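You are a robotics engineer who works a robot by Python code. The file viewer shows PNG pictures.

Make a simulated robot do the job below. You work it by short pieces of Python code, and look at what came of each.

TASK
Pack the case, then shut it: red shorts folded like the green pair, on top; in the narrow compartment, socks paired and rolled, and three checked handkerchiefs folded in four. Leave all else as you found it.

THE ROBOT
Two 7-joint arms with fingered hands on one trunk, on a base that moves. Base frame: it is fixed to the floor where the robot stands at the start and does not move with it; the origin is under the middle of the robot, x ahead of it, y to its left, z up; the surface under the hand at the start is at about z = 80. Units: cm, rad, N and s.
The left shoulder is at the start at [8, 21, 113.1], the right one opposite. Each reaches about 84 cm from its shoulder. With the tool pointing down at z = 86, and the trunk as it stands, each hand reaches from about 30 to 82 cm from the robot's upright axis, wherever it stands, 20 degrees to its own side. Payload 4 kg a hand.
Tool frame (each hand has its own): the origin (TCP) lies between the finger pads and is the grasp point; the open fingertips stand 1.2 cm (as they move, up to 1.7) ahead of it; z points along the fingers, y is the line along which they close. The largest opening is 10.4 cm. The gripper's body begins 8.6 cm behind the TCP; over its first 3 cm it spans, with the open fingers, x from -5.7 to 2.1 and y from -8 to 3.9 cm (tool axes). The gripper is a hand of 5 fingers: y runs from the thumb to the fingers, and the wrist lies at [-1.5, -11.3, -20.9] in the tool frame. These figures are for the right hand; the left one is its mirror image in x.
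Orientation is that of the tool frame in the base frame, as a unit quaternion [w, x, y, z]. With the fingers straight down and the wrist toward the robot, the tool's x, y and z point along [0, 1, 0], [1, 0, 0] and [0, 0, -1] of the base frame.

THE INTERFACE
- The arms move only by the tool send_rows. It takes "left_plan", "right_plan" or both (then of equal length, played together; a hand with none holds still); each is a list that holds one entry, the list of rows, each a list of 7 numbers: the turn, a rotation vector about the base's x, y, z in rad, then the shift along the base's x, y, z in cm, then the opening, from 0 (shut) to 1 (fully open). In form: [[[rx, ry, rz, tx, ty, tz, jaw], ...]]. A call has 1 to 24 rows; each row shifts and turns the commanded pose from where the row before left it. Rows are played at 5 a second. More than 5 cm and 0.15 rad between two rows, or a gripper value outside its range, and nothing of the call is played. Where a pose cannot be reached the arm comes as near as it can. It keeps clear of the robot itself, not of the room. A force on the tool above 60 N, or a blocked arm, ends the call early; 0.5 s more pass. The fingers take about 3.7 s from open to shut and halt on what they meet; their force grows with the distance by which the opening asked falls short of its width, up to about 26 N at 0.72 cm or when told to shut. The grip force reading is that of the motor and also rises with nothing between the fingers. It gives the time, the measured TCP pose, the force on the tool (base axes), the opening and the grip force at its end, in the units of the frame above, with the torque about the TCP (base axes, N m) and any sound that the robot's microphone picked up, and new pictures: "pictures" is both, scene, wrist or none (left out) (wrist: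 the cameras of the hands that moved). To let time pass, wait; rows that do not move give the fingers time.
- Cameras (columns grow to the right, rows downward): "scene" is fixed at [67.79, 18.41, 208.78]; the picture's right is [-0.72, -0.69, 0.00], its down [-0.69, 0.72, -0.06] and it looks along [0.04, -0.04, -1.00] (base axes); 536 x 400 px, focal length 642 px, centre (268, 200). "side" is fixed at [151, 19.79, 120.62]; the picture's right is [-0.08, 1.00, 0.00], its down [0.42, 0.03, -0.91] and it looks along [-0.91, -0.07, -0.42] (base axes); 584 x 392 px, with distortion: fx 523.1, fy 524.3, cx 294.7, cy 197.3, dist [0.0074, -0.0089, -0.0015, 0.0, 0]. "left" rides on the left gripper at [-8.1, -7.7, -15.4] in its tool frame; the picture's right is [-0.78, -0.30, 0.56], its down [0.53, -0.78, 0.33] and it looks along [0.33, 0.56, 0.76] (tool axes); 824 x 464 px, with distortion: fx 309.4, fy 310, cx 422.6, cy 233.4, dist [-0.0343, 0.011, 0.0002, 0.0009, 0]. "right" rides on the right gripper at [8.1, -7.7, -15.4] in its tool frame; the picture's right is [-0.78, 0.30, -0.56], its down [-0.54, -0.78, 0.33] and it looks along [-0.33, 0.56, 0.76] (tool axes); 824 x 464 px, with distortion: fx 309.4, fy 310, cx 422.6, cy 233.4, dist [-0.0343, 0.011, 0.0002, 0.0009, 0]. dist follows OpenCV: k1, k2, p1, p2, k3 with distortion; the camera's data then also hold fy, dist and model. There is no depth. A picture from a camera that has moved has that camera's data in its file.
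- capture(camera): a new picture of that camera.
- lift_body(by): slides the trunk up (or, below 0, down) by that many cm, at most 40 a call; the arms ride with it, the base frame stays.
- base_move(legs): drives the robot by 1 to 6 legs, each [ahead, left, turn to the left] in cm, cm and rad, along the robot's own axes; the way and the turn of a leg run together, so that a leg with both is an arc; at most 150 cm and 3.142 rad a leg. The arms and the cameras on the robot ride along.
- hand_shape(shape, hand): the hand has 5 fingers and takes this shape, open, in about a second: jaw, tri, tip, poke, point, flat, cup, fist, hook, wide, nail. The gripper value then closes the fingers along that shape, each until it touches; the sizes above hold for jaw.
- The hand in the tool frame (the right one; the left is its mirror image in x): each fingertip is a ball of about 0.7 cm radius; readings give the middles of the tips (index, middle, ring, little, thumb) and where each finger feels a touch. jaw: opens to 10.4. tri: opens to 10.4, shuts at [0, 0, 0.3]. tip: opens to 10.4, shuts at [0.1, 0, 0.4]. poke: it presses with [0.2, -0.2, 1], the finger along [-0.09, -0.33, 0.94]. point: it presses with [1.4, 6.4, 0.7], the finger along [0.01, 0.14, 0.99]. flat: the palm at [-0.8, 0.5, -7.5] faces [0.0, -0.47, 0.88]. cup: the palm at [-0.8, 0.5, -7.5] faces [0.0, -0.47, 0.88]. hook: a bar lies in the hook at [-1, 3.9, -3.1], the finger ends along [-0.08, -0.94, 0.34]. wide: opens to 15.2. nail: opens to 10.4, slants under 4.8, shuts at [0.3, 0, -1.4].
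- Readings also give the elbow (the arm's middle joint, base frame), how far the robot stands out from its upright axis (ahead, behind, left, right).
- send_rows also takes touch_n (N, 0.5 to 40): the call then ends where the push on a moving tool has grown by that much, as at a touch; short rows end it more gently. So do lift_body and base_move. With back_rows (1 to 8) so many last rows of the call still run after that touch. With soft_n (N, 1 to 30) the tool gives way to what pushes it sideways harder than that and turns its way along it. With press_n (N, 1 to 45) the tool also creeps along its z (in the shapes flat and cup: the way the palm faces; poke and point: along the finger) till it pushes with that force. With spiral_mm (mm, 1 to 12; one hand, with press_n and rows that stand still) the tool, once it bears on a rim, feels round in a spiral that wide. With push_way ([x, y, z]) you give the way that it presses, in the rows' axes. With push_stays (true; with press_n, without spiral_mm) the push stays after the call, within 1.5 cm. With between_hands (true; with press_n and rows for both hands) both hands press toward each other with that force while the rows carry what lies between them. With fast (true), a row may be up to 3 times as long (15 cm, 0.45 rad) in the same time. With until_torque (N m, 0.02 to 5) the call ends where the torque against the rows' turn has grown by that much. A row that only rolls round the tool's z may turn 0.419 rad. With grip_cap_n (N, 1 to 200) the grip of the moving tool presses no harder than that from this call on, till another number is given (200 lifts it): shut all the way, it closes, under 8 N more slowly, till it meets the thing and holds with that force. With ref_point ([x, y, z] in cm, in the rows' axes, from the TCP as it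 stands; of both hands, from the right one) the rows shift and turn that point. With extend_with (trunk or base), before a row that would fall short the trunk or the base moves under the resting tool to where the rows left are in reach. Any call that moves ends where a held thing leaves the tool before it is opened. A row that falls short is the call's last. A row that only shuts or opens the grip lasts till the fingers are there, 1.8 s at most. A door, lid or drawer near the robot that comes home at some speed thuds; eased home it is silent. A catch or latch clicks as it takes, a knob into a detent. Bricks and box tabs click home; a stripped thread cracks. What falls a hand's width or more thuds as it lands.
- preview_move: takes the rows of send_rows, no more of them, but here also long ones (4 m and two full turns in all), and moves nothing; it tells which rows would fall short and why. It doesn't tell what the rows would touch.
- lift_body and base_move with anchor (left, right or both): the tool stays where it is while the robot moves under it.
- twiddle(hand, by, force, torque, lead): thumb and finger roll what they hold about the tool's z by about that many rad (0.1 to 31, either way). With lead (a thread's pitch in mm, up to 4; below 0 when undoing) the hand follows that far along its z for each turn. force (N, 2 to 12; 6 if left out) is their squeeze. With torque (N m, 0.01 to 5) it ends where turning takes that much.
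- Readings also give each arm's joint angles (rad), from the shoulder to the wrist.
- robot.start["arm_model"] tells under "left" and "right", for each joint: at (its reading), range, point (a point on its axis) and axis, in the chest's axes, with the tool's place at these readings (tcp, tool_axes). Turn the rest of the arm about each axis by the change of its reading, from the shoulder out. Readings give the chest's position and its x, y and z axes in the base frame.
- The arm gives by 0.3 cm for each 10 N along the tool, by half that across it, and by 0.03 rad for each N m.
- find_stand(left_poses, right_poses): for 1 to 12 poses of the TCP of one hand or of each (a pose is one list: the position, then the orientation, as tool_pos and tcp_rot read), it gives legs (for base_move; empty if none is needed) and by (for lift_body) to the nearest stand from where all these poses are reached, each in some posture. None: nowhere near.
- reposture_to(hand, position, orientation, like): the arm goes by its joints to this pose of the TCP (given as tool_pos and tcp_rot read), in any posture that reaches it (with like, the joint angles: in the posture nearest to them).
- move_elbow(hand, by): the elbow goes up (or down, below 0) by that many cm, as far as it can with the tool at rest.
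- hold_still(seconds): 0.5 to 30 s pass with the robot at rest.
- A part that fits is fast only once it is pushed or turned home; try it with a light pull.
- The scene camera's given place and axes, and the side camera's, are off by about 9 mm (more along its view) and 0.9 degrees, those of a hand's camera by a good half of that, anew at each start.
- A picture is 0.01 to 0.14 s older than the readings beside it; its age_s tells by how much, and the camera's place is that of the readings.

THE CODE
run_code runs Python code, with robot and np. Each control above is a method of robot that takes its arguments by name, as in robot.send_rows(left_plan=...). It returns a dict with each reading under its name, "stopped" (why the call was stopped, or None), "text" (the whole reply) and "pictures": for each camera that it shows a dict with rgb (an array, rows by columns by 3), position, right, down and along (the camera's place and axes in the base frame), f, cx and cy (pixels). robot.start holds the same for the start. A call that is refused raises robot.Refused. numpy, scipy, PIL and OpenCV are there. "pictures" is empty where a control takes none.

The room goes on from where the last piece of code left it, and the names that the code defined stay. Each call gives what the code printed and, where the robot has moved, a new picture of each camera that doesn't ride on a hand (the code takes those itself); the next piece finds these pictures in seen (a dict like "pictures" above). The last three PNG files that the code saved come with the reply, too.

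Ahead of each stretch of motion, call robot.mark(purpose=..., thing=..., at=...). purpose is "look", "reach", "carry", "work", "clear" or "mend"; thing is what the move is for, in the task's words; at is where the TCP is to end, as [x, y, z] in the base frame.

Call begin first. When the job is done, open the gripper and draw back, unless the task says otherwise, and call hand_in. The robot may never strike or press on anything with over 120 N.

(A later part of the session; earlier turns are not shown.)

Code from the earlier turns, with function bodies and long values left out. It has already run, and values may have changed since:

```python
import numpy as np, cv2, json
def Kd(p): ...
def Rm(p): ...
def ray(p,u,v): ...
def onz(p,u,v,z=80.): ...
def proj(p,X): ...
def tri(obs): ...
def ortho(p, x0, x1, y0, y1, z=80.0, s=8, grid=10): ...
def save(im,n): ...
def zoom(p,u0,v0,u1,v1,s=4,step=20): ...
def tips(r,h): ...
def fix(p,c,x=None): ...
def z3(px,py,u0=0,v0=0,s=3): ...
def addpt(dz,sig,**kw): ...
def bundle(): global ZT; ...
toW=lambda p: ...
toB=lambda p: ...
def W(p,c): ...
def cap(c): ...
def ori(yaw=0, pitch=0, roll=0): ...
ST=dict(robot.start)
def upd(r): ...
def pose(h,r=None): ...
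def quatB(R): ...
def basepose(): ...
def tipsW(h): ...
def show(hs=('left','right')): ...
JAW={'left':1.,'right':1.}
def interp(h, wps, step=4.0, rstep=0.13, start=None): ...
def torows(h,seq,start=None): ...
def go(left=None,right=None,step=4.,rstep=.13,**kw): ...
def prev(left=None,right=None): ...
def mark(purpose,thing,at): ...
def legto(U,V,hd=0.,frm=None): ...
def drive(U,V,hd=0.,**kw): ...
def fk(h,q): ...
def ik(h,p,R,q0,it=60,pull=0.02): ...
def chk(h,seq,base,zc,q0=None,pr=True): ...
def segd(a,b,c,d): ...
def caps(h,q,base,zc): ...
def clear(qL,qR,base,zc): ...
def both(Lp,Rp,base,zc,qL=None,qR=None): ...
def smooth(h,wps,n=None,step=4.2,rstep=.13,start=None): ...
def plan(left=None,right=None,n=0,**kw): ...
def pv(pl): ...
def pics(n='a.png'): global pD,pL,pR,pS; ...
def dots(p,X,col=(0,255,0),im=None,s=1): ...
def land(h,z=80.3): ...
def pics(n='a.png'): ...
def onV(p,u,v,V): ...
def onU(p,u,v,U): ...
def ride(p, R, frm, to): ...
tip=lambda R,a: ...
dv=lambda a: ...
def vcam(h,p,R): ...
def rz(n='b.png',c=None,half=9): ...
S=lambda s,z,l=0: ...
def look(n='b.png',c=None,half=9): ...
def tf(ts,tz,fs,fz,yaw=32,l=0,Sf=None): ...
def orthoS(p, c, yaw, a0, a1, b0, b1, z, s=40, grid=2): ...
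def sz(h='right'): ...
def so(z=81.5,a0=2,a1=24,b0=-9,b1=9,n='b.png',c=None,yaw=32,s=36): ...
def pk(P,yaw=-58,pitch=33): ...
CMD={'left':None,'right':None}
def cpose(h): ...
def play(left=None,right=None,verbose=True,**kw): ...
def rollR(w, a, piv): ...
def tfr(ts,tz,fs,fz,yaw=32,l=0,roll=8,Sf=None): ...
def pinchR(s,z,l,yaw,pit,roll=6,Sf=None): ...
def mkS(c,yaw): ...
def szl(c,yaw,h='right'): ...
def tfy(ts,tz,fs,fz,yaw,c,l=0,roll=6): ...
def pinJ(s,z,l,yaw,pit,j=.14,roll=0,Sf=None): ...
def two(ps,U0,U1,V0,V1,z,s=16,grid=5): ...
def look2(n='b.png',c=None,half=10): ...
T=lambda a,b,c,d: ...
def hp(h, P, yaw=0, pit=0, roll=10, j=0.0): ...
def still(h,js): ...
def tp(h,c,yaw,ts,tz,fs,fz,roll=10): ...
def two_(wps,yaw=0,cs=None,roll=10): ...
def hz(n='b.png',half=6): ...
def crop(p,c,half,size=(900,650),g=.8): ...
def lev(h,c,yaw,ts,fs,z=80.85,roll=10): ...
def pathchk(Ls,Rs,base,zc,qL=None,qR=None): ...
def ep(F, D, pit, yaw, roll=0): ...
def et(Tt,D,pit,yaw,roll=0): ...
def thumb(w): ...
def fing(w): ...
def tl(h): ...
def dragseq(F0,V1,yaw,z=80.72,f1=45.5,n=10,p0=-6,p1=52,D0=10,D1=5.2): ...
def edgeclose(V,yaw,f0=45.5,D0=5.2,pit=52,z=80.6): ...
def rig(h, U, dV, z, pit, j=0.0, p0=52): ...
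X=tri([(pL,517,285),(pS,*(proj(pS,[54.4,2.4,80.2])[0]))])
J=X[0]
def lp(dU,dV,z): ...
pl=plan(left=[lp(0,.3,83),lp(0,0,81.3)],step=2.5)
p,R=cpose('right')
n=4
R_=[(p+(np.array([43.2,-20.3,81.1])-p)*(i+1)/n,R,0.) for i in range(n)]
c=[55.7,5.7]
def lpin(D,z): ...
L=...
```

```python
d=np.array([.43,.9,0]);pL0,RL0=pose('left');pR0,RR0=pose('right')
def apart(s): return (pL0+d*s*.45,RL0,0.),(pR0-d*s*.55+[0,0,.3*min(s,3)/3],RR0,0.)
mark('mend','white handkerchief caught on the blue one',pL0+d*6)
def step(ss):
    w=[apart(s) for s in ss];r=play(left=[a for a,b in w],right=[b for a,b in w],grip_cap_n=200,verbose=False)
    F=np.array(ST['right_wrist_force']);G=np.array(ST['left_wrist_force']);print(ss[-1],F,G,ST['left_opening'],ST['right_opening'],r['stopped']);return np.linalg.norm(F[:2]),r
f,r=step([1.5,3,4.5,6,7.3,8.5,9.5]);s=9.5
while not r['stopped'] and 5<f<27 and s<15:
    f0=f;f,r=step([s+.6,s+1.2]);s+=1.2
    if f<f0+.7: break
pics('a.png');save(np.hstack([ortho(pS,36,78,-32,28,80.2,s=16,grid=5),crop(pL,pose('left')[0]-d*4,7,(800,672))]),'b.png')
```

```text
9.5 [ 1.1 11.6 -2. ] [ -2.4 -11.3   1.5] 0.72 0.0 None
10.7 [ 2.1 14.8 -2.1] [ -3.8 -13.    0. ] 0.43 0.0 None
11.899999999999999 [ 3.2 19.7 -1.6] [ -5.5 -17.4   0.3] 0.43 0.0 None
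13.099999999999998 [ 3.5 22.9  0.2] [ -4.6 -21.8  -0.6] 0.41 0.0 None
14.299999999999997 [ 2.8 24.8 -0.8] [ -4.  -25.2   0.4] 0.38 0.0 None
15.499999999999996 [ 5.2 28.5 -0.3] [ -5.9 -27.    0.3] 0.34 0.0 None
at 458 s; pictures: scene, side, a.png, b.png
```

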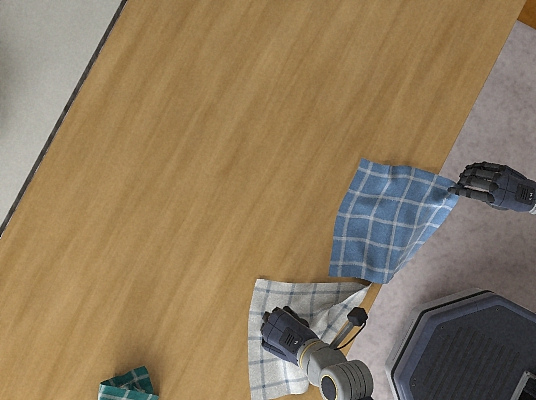

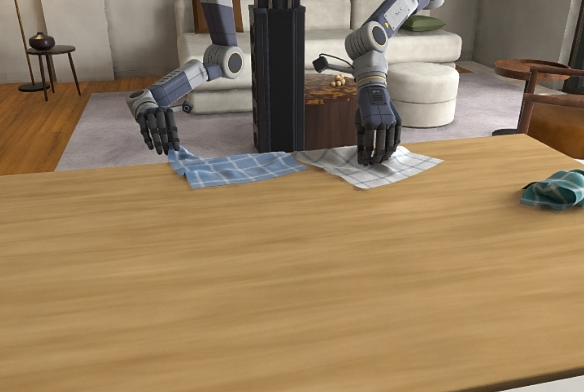

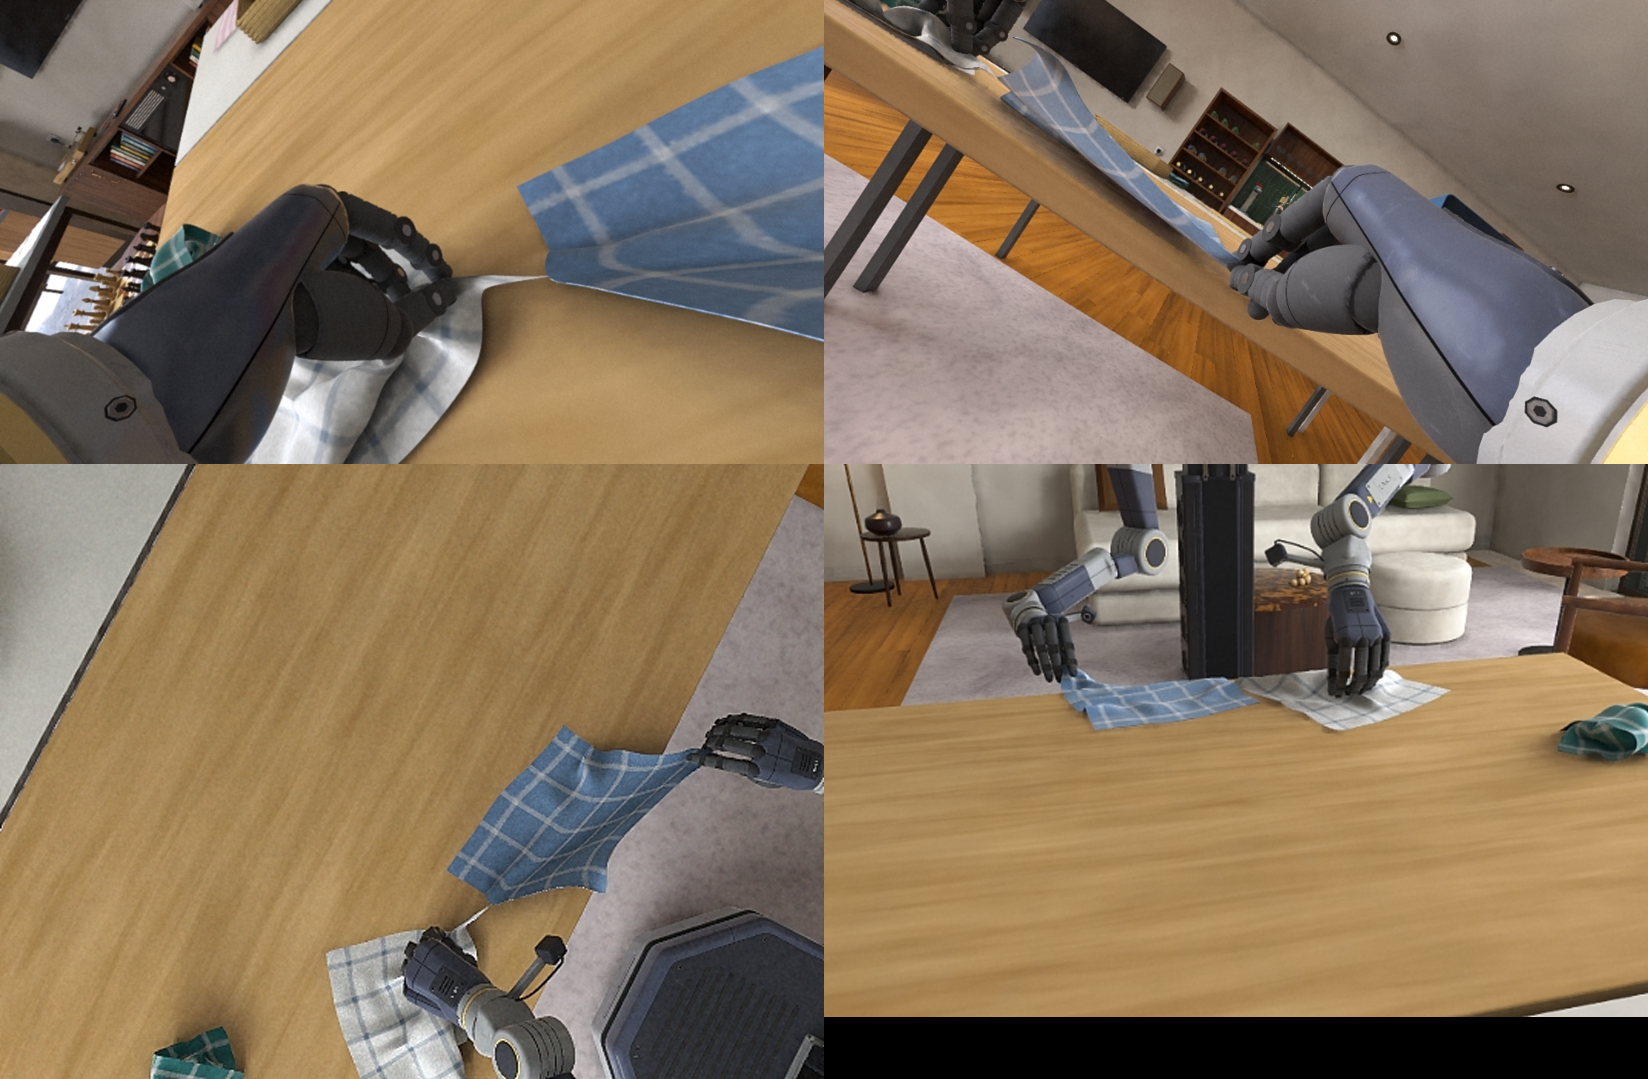

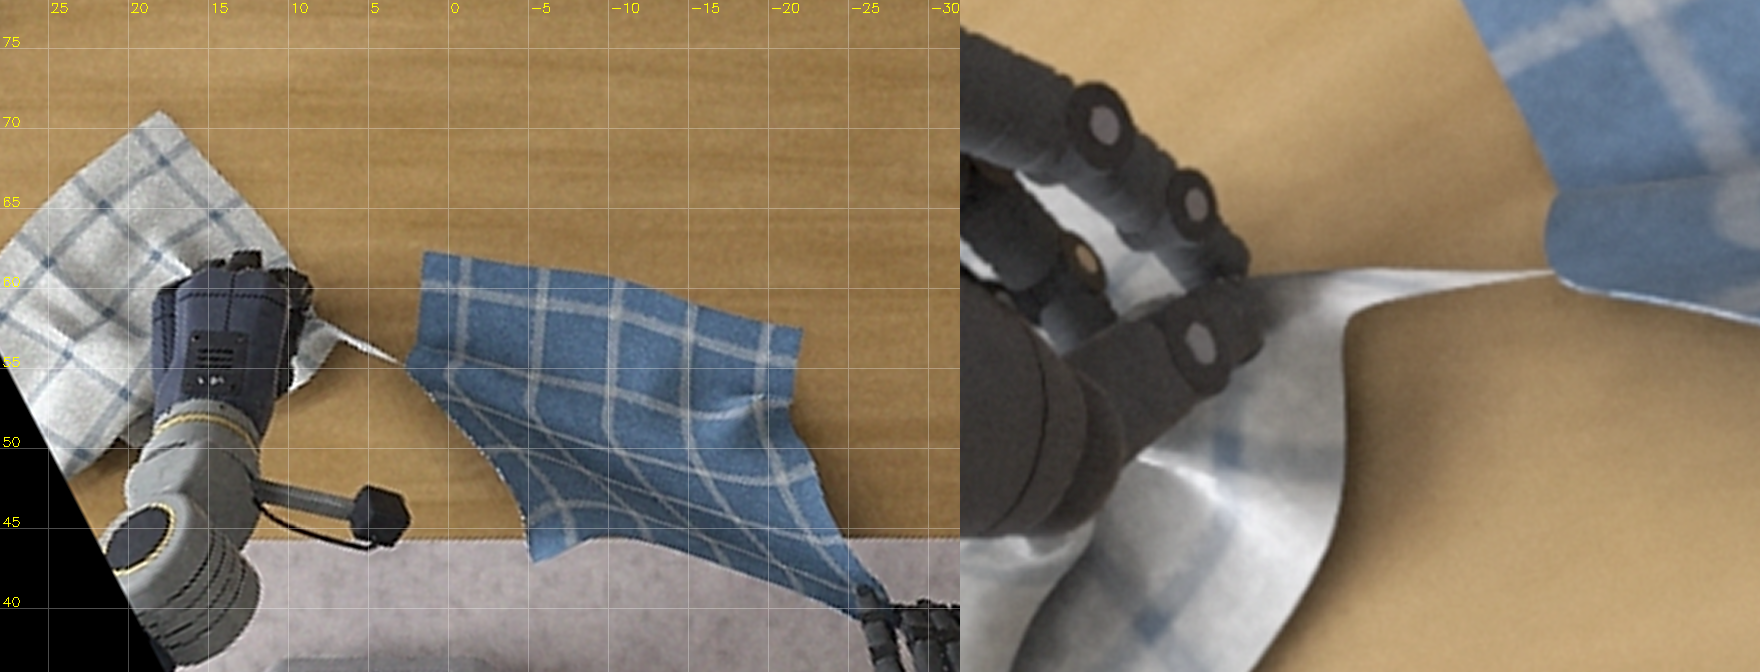

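```python
CMD['left']=None;CMD['right']=None
upd(robot.hold_still(seconds=0.5));show()
pics('a.png');save(np.hstack([ortho(pS,36,78,-32,32,80.2,s=16,grid=5),crop(pD,[52,-3,81],26,(700,672))]),'b.png')
```

```text
left p [58.21 10.95 82.47] y [ 1.   -0.02 -0.01] z [-0.01 -0.05 -1.  ] open 0.48 grip 18.0 F [0.5 1.5 0. ] elb [ 28.  35. 112.] q [ 0.13  1.26 -1.75  0.85  0.89 -0.79  1.07]
right p [ 39.85 -27.13  81.18] y [0.6  0.13 0.79] z [ 0.77  0.17 -0.61] open 0.0 grip 26.1 F [-0.8 -1.4 -1.1] elb [ -2. -11.  91.] q [ 1.   -0.01 -0.11  1.29  1.7  -1.11 -1.89]
base [-8.788  8.176  0.007] chest z 121.71 t 459.0 stopped None
at 459 s; pictures: scene, side, a.png, b.png
```

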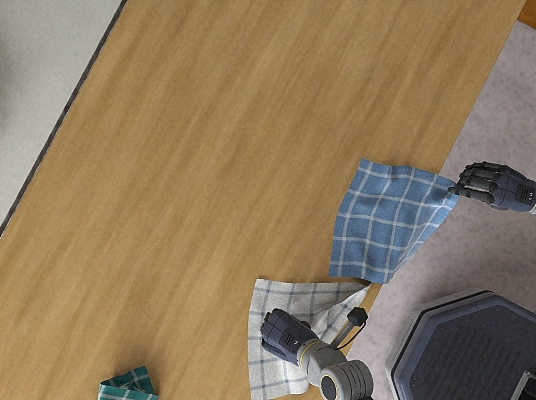

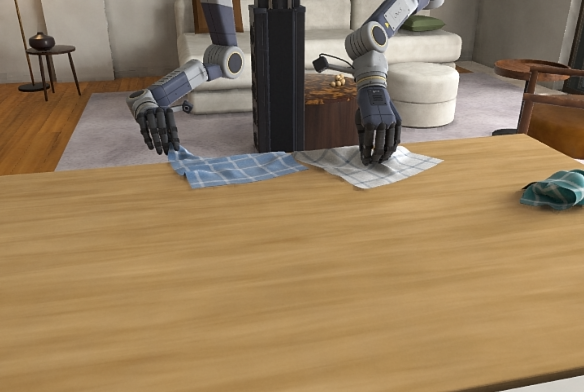

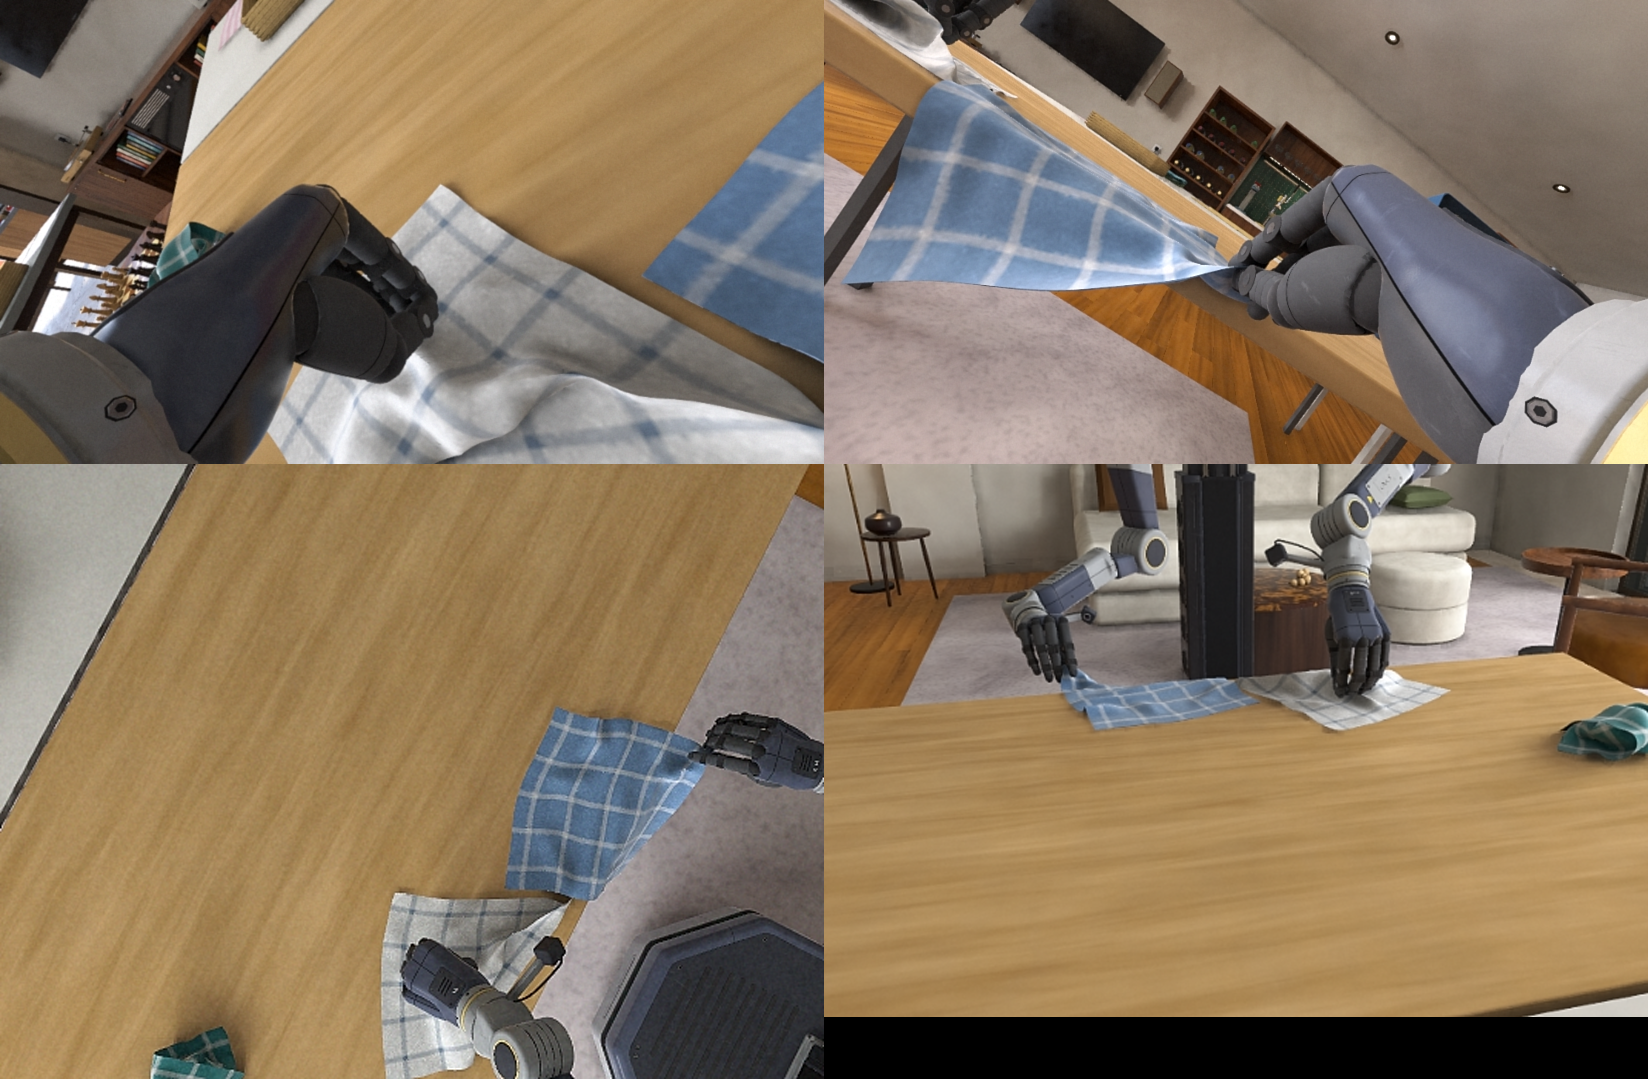

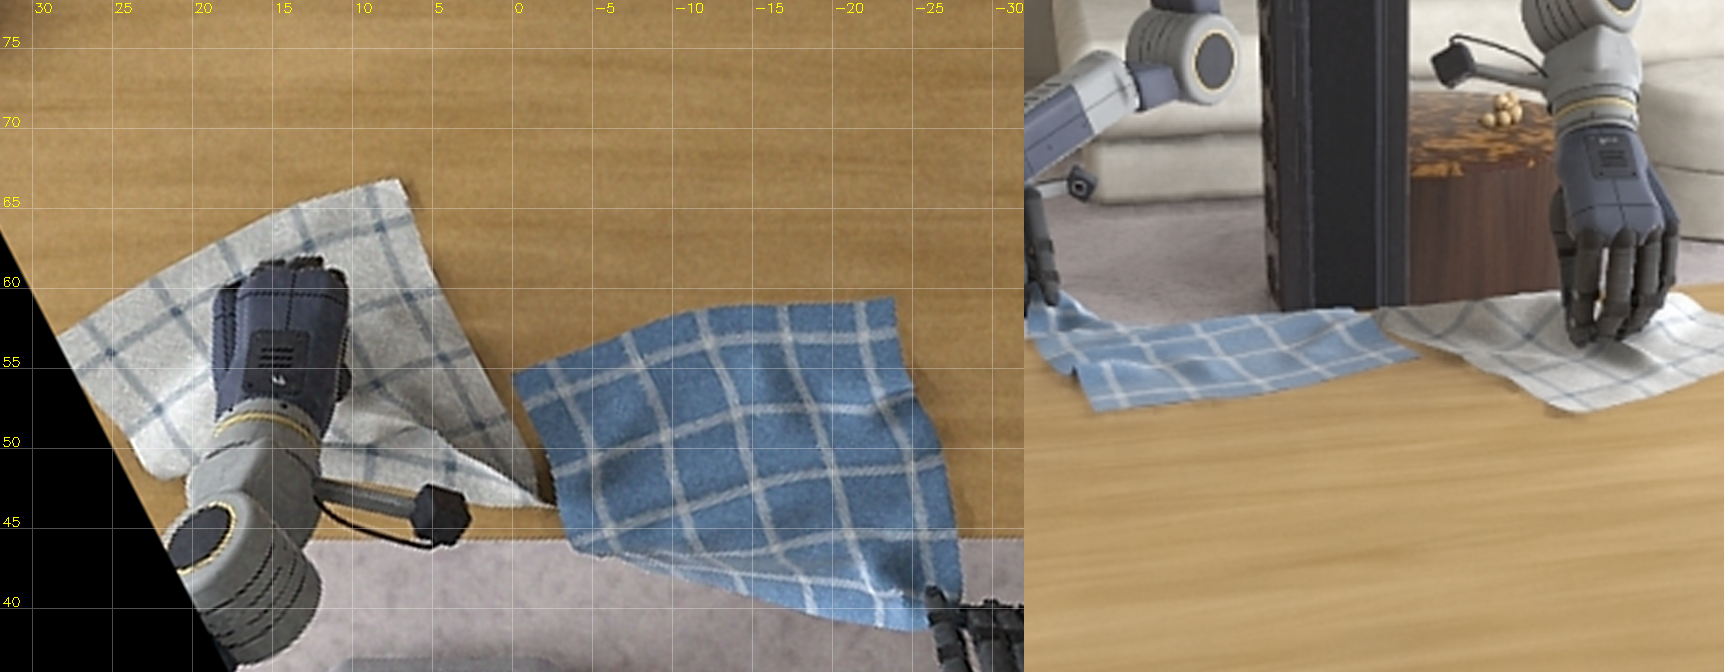

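```python
mark('mend','blue handkerchief',[51.3,-3.2,84.5])
JAW['left']=0.04
pl=plan(left=[([58.2,10.8,84.5],None,.15),([55.5,5,86],ori(-8,-5),.2),ep([52.6,-3.6,84.5],3.5,-10,-15)])
r=pv(pl);play(**pl,grip_cap_n=14)
for b in((-4.5,-17,0),(-6,-17,0)):
    print(b)
    for Lp,Rp in((pose('left'),pose('right')),(ep([63.8,-12.2,80.8],3.5,-10,-15),ep([44.15,-31.8,80.9],1.45,52,12)),(ep([45.5,-12.2,80.8],5.2,52,-12),ep([44.15,-31.8,80.9],1.45,52,12)),(hp('left',[65,-12.2,82],-7,-10,9),hp('right',[65,-32,82],7,-10,9))):
        print(both(Lp[:2],Rp[:2],b,121.6)[0])
```

```text
5 rows: every row is in reach
left fingertips at the last pose, as now bent (base frame): [[49.9, 11.4, 84.8], [49.6, 12.6, 85.3], [49.9, 14.5, 85.2], [50.3, 15.9, 86.3], [49.2, 11.4, 85.5]]
left p [50.99 -3.18 85.29] y [ 0.95 -0.25 -0.18] z [-0.17  0.04 -0.98] open 1.97 grip 0.1 F [ 0.2  0.7 -0.4] elb [ 28.  25. 114.] q [-0.21  1.33 -1.64  0.73  1.11 -1.    0.83]
base [-8.788  8.176  0.007] chest z 121.6 t 460.7 stopped None
(-4.5, -17, 0)
[  0.     0.87 107.48   0.     0.51  98.05  19.29]
[  0.     0.56 108.73   0.     0.7   94.8   18.7 ]
[ 0.    0.22 96.54  0.    0.7  94.8   6.44]
[  0.     0.32 109.84   0.     0.43 104.93   5.33]
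(-6, -17, 0)
[  0.     0.88 107.67   0.     0.55  97.27  19.29]
[  0.     0.42 109.45   0.     0.75  94.14  18.7 ]
[ 0.    0.29 96.03  0.    0.75 94.14  6.44]
[  0.     0.05 111.36   0.     0.24 107.34   5.33]
at 461 s; pictures: scene, side
```

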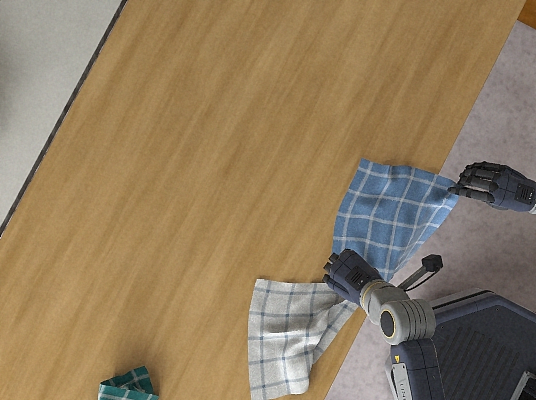

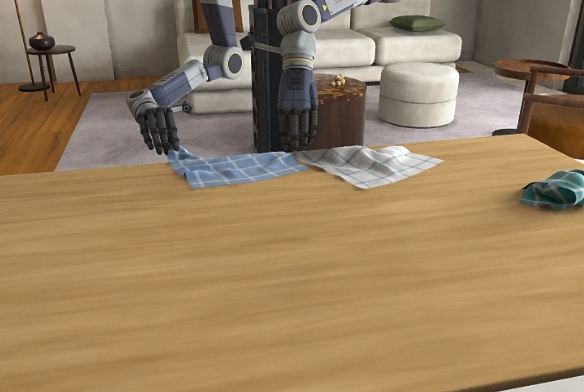

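```python
print(tl('left'),tl('right'))
r=drive(-4.5,-20,0,anchor='both')
pics('a.png');save(np.hstack([ortho(pS,36,78,-36,32,80.2,s=16,grid=5),crop(pR,pose('right')[0],6,(700,672))]),'b.png')
```

```text
[[-0.62  1.69  0.33]
 [ 1.05  1.75  0.42]
 [ 2.73  1.8  -0.01]
 [ 4.24  1.86 -1.23]
 [-0.12 -1.87  0.38]] [[ 0.81  1.23  0.78]
 [-1.   -0.74 -0.11]
 [-2.66 -0.36 -0.23]
 [-4.18  0.13 -1.14]
 [ 0.37  0.41  0.05]]
left p [50.97 -3.03 85.22] y [ 0.95 -0.26 -0.17] z [-0.17  0.04 -0.98] open 1.97 grip 0.0 F [0.9 0.9 0.4] elb [ 29.  25. 114.] q [ 0.34  1.33 -1.75  1.25  1.03 -0.98  0.84]
right p [ 39.87 -27.03  81.24] y [0.6  0.13 0.79] z [ 0.77  0.17 -0.61] open 0.0 grip 26.0 F [-0.5 -0.9 -0.4] elb [ -7. -18.  94.] q [ 0.91 -0.4  -0.31  1.56  1.8  -0.85 -2.1 ]
base [-6.243 -7.396  0.005] chest z 121.68 t 464.9 stopped None
at 465 s; pictures: scene, side, a.png, b.png
```

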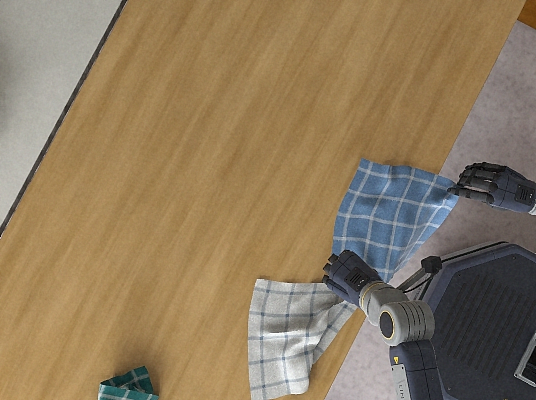

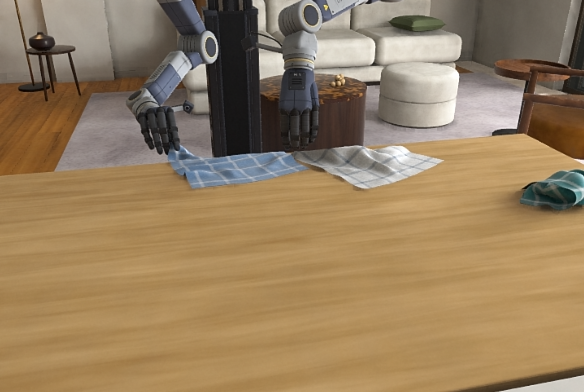

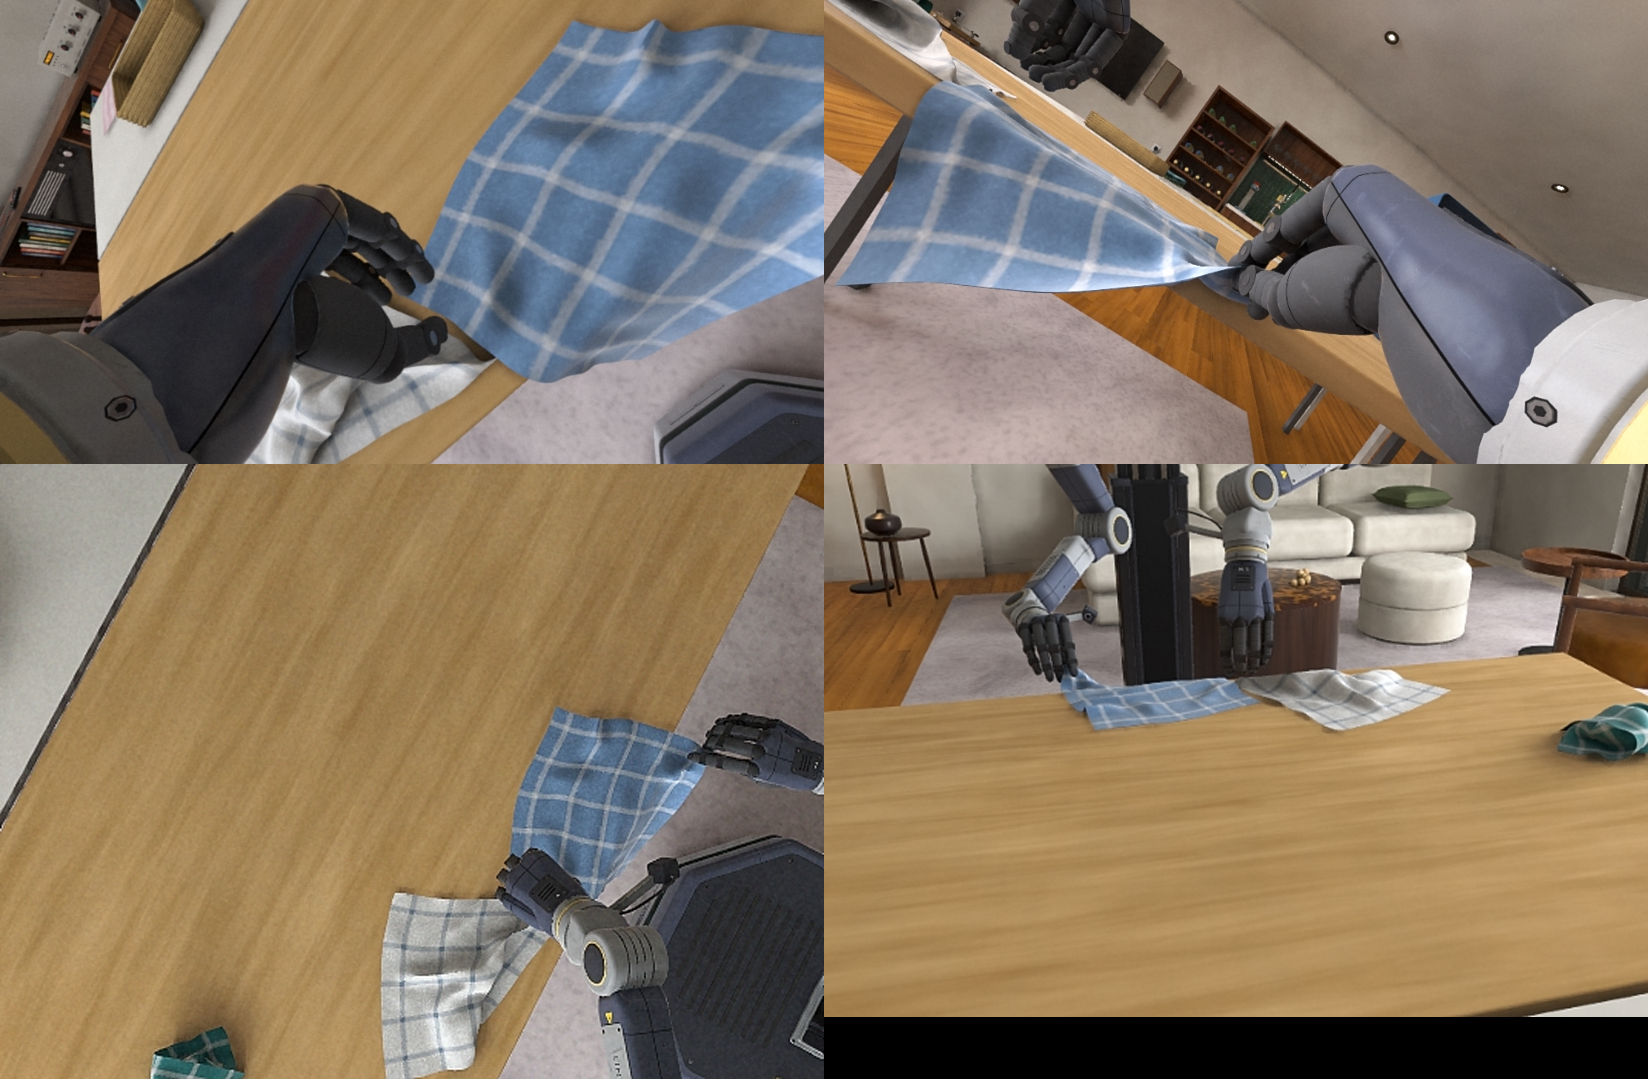

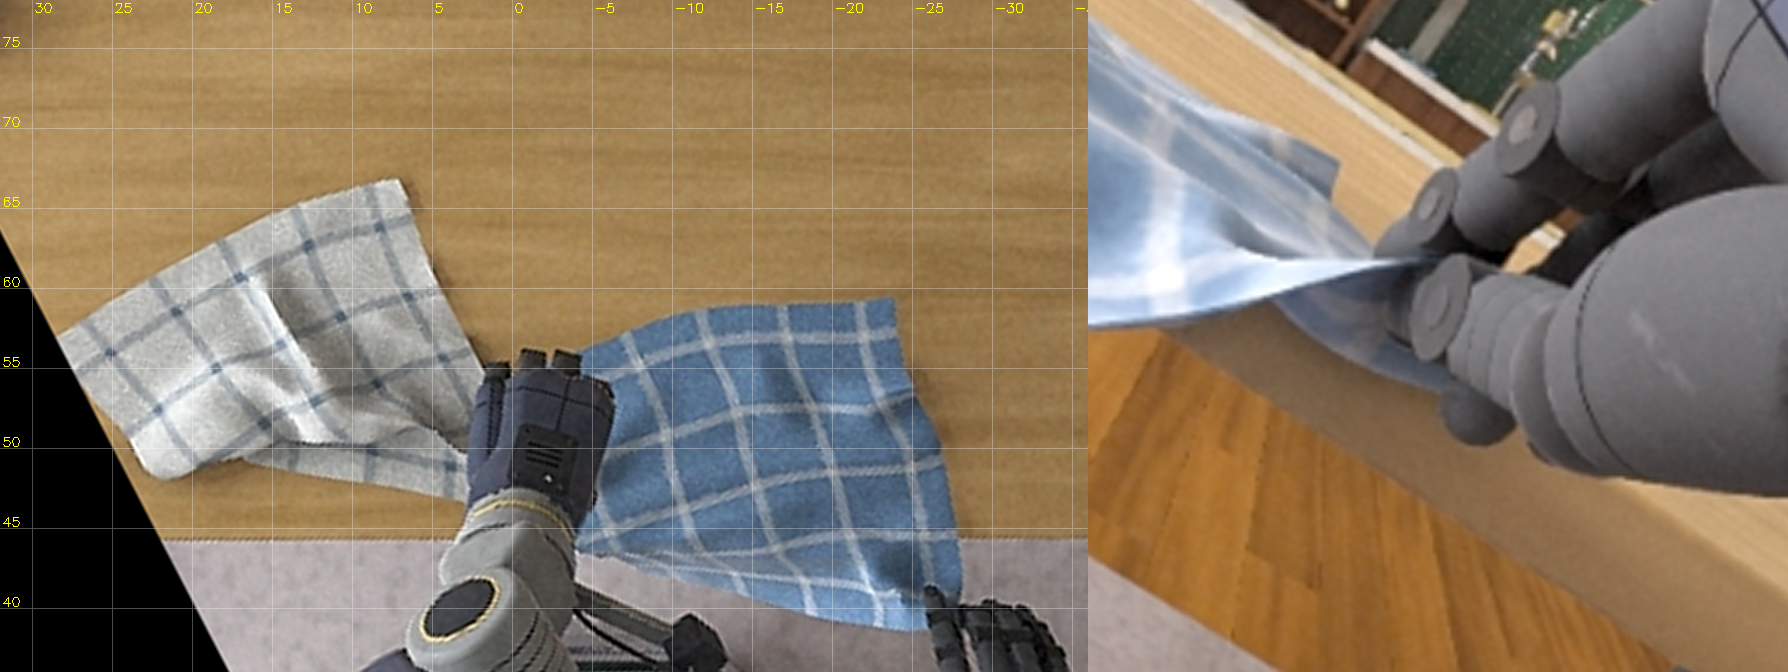

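```python
mark('mend','blue handkerchief',[55,-21.3,85])
PLp=[52.7,-3.9]
play(left=[ep([*PLp,z],3.4,-10,-15) for z in(82.5,81.2,80.7,80.6)])
p,R=pose('right');JAW['right']=0
a=[(p+[0,0,0],R,.06*i) for i in range(1,6)]
b=smooth('right',[([39.5,-31.5,81.6],ori(12,50),.3),([41,-31.5,87],ori(12,35),.3),([49,-25,88.5],ori(14,10),.25),ep([56.5,-21,84.5],3.5,-10,15)],start=a[-1])
pl={'right':a+b};r=pv(pl)
if 'every row' in r['text']:
    play(**pl,grip_cap_n=14);print(tl('right'))
```

```text
left p [51.2  -3.5  81.47] y [ 0.95 -0.26 -0.17] z [-0.16  0.04 -0.99] open 1.92 grip 0.1 F [ 1.4 -0.7  4.9] elb [ 28.  24. 112.] q [ 0.3   1.25 -1.77  1.17  0.98 -0.92  0.84]
base [-6.24  -7.386  0.005] chest z 121.7 t 465.9 stopped None
15 rows: every row is in reach
right fingertips at the last pose, as now bent (base frame): [[59.3, -3.4, 84.3], [58.6, -6.0, 85.5], [59.9, -7.2, 85.5], [61.2, -8.1, 86.4], [58.9, -4.2, 85.0]]
right p [ 54.89 -21.42  85.25] y [ 0.95  0.25 -0.18] z [-0.17 -0.05 -0.98] open 1.87 grip 0.0 F [-0.1  0.9 -1.7] elb [ 21. -34.  98.] q [ 0.24  0.76 -0.57  1.17  0.37 -1.35  0.04]
base [-6.24  -7.386  0.005] chest z 121.67 t 470.9 stopped None
[[ 0.56  1.19  0.3 ]
 [-1.13  1.54  0.43]
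 [-2.7   1.64 -0.04]
 [-4.34  2.01 -1.2 ]
 [ 0.13 -0.98  0.1 ]]
at 471 s; pictures: scene, side
```

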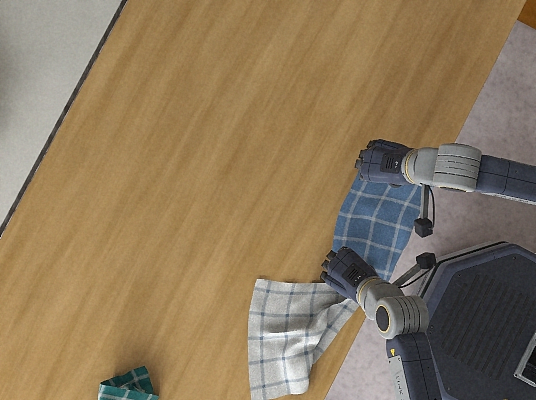

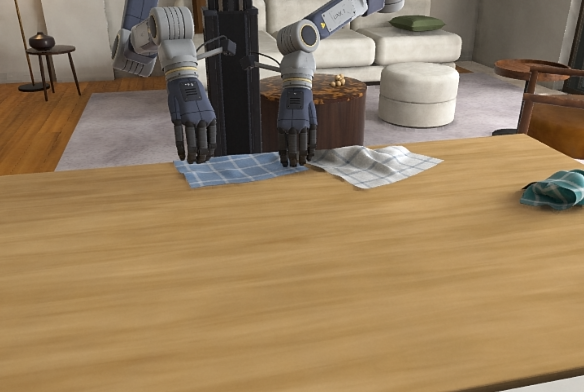

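```python
r=drive(-4.5,-20.5,0,anchor='both');CMD['left']=None
print(tl('left'),tl('right'))
pics('a.png');save(two([pS,pL,pR],38,70,-32,4,80.2,s=16,grid=5),'b.png')
```

```text
left p [51.3  -3.67 81.53] y [ 0.95 -0.26 -0.17] z [-0.16  0.04 -0.99] open 1.92 grip 0.0 F [-0.8 -0.6  6.5] elb [ 24.  21. 113.] q [ 0.7   1.27 -1.86  1.37  1.03 -0.83  0.64]
right p [ 54.89 -21.51  85.16] y [ 0.95  0.25 -0.17] z [-0.17 -0.05 -0.98] open 1.92 grip 0.0 F [ 0.2 -0.6 -1.5] elb [ 24. -42.  99.] q [-0.05  0.8  -0.6   1.1   0.27 -1.34  0.33]
base [ -4.277 -20.1    -0.004] chest z 121.67 t 474.4 stopped None
[[-0.58  1.76  0.4 ]
 [ 1.05  1.75  0.42]
 [ 2.82  1.7   0.05]
 [ 4.24  1.86 -1.23]
 [-0.07 -1.77  0.29]] [[ 0.62  1.71  0.41]
 [-1.05  1.67  0.4 ]
 [-2.7   1.64 -0.04]
 [-4.34  2.01 -1.2 ]
 [-0.07 -1.79  0.28]]
at 474 s; pictures: scene, side, a.png, b.png
```

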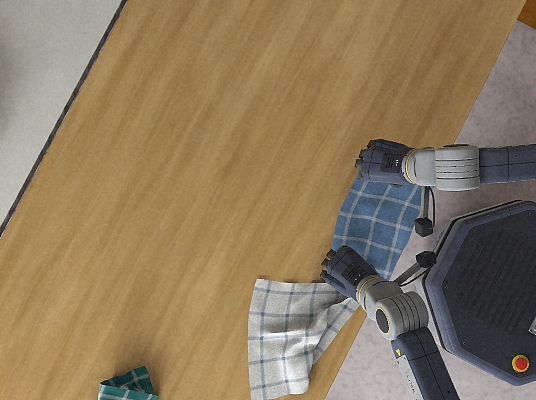

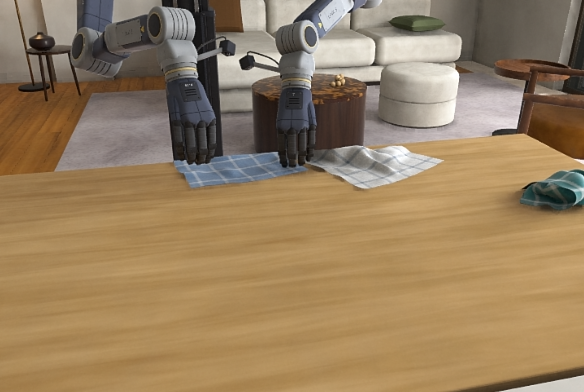

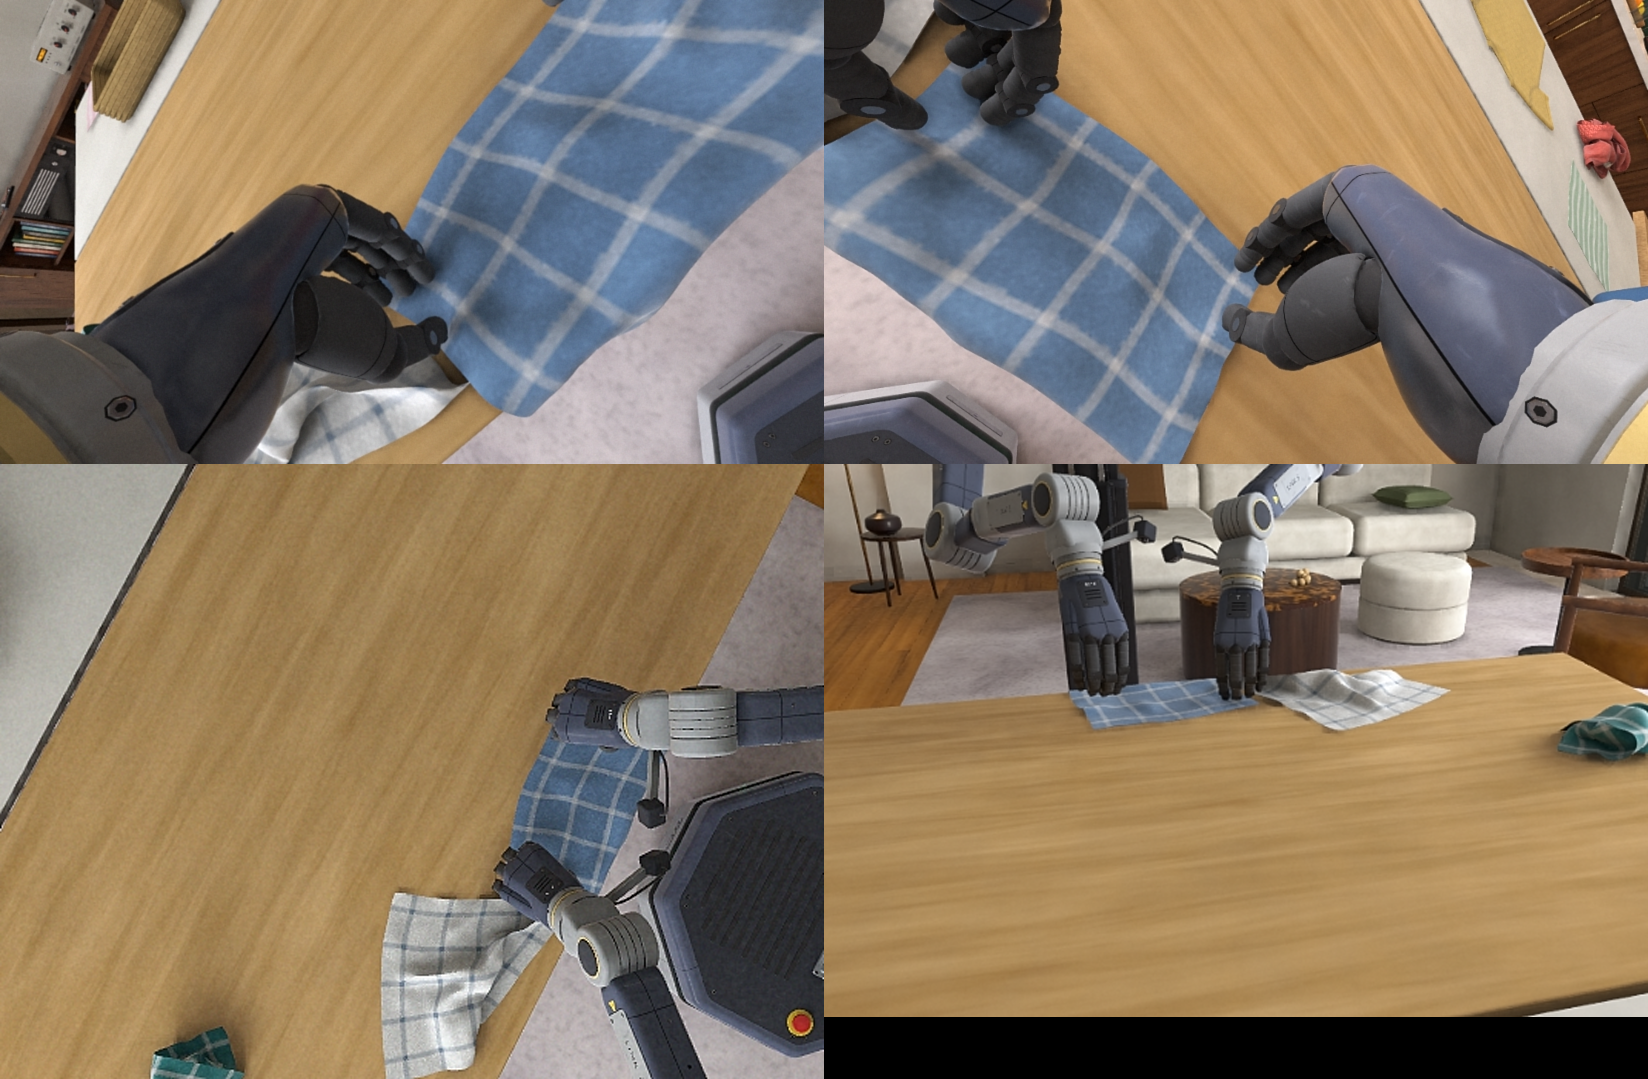

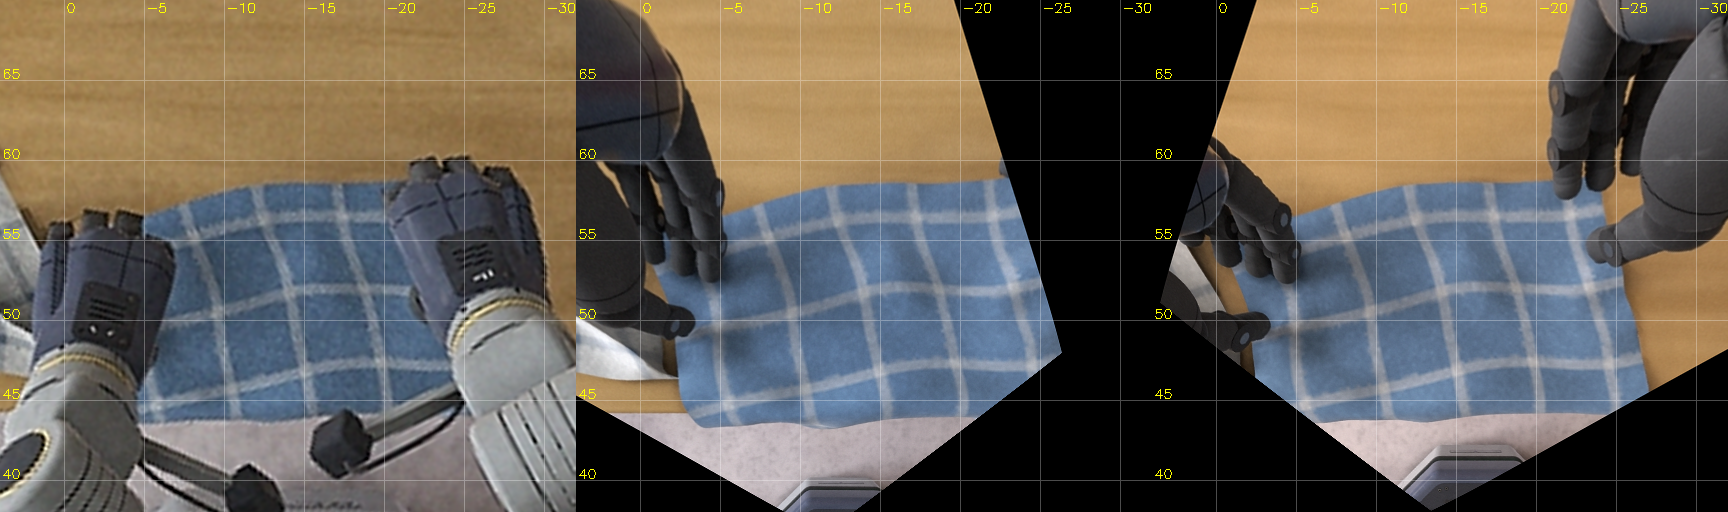

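```python
mark('mend','blue handkerchief',[63,-21,81.5])
PR0=np.array([56.4,-20.7]);PL0=fing((*pose('left'),JAW['left']))[:2];print(PL0)
PL1=np.array([64.2,-12.3]);PR1=np.array([64.9,-30.3])
R_=[ep([*PR0,z],3.4,-10,15) for z in(82.5,81.2,80.7,80.55)];L=[ep([*PL0,80.6],3.4,-10,-15)]*4
for s in np.linspace(0,1,9)[1:]:
    s=s*s*(3-2*s)*.6+.4*s
    L.append(ep([*(PL0+(PL1-PL0)*s),80.55],3.4,-10,-15-3*s));R_.append(ep([*(PR0+(PR1-PR0)*s),80.55],3.4,-10,15+3*s))
o,_,_=pathchk(L,R_,basepose(),121.6);print(o[:,6],o[-1])
r=pv({'left':L,'right':R_})
if 'every row' in r['text']:
    CMD['left']=L[0][:2]
    play(left=L,right=R_)
    pics('a.png');save(ortho(pS,36,78,-40,30,80.2,s=18,grid=5),'b.png')
```

```text
[52.85642835 -4.09270601]
[0.91 0.63 0.6  0.6  0.6  0.63 0.72 0.87 1.07 1.3  1.51 1.66] [  0.     0.58 105.63   0.     0.54 105.45   1.66]
12 rows: every row is in reach
left fingertips at the last pose, as now bent (base frame): [[65.0, 6.1, 80.5], [65.1, 7.8, 80.5], [65.2, 9.5, 80.9], [65.6, 10.8, 82.1], [61.6, 6.7, 81.2]]
right fingertips at the last pose, as now bent (base frame): [[70.5, -9.9, 80.6], [71.5, -11.3, 80.6], [72.4, -12.6, 81.0], [73.8, -13.6, 82.1], [68.0, -12.4, 81.3]]
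left p [ 62.65 -11.88  81.54] y [ 0.94 -0.31 -0.17] z [-0.17  0.05 -0.98] open 1.94 grip 0.0 F [-0.1  1.6  2.7] elb [ 31.   8. 112.] q [ 0.18  1.26 -1.64  0.66  1.31 -0.82  0.26]
right p [ 63.48 -30.74  81.45] y [ 0.94  0.3  -0.17] z [-0.16 -0.05 -0.99] open 2.09 grip 0.1 F [-0.7  1.7  3.9] elb [ 27. -43. 103.] q [ 0.02  0.98 -0.51  0.62  0.44 -1.05 -0.06]
base [ -4.274 -20.09   -0.004] chest z 121.68 t 477.3 stopped None
at 477 s; pictures: scene, side, a.png, b.png
```

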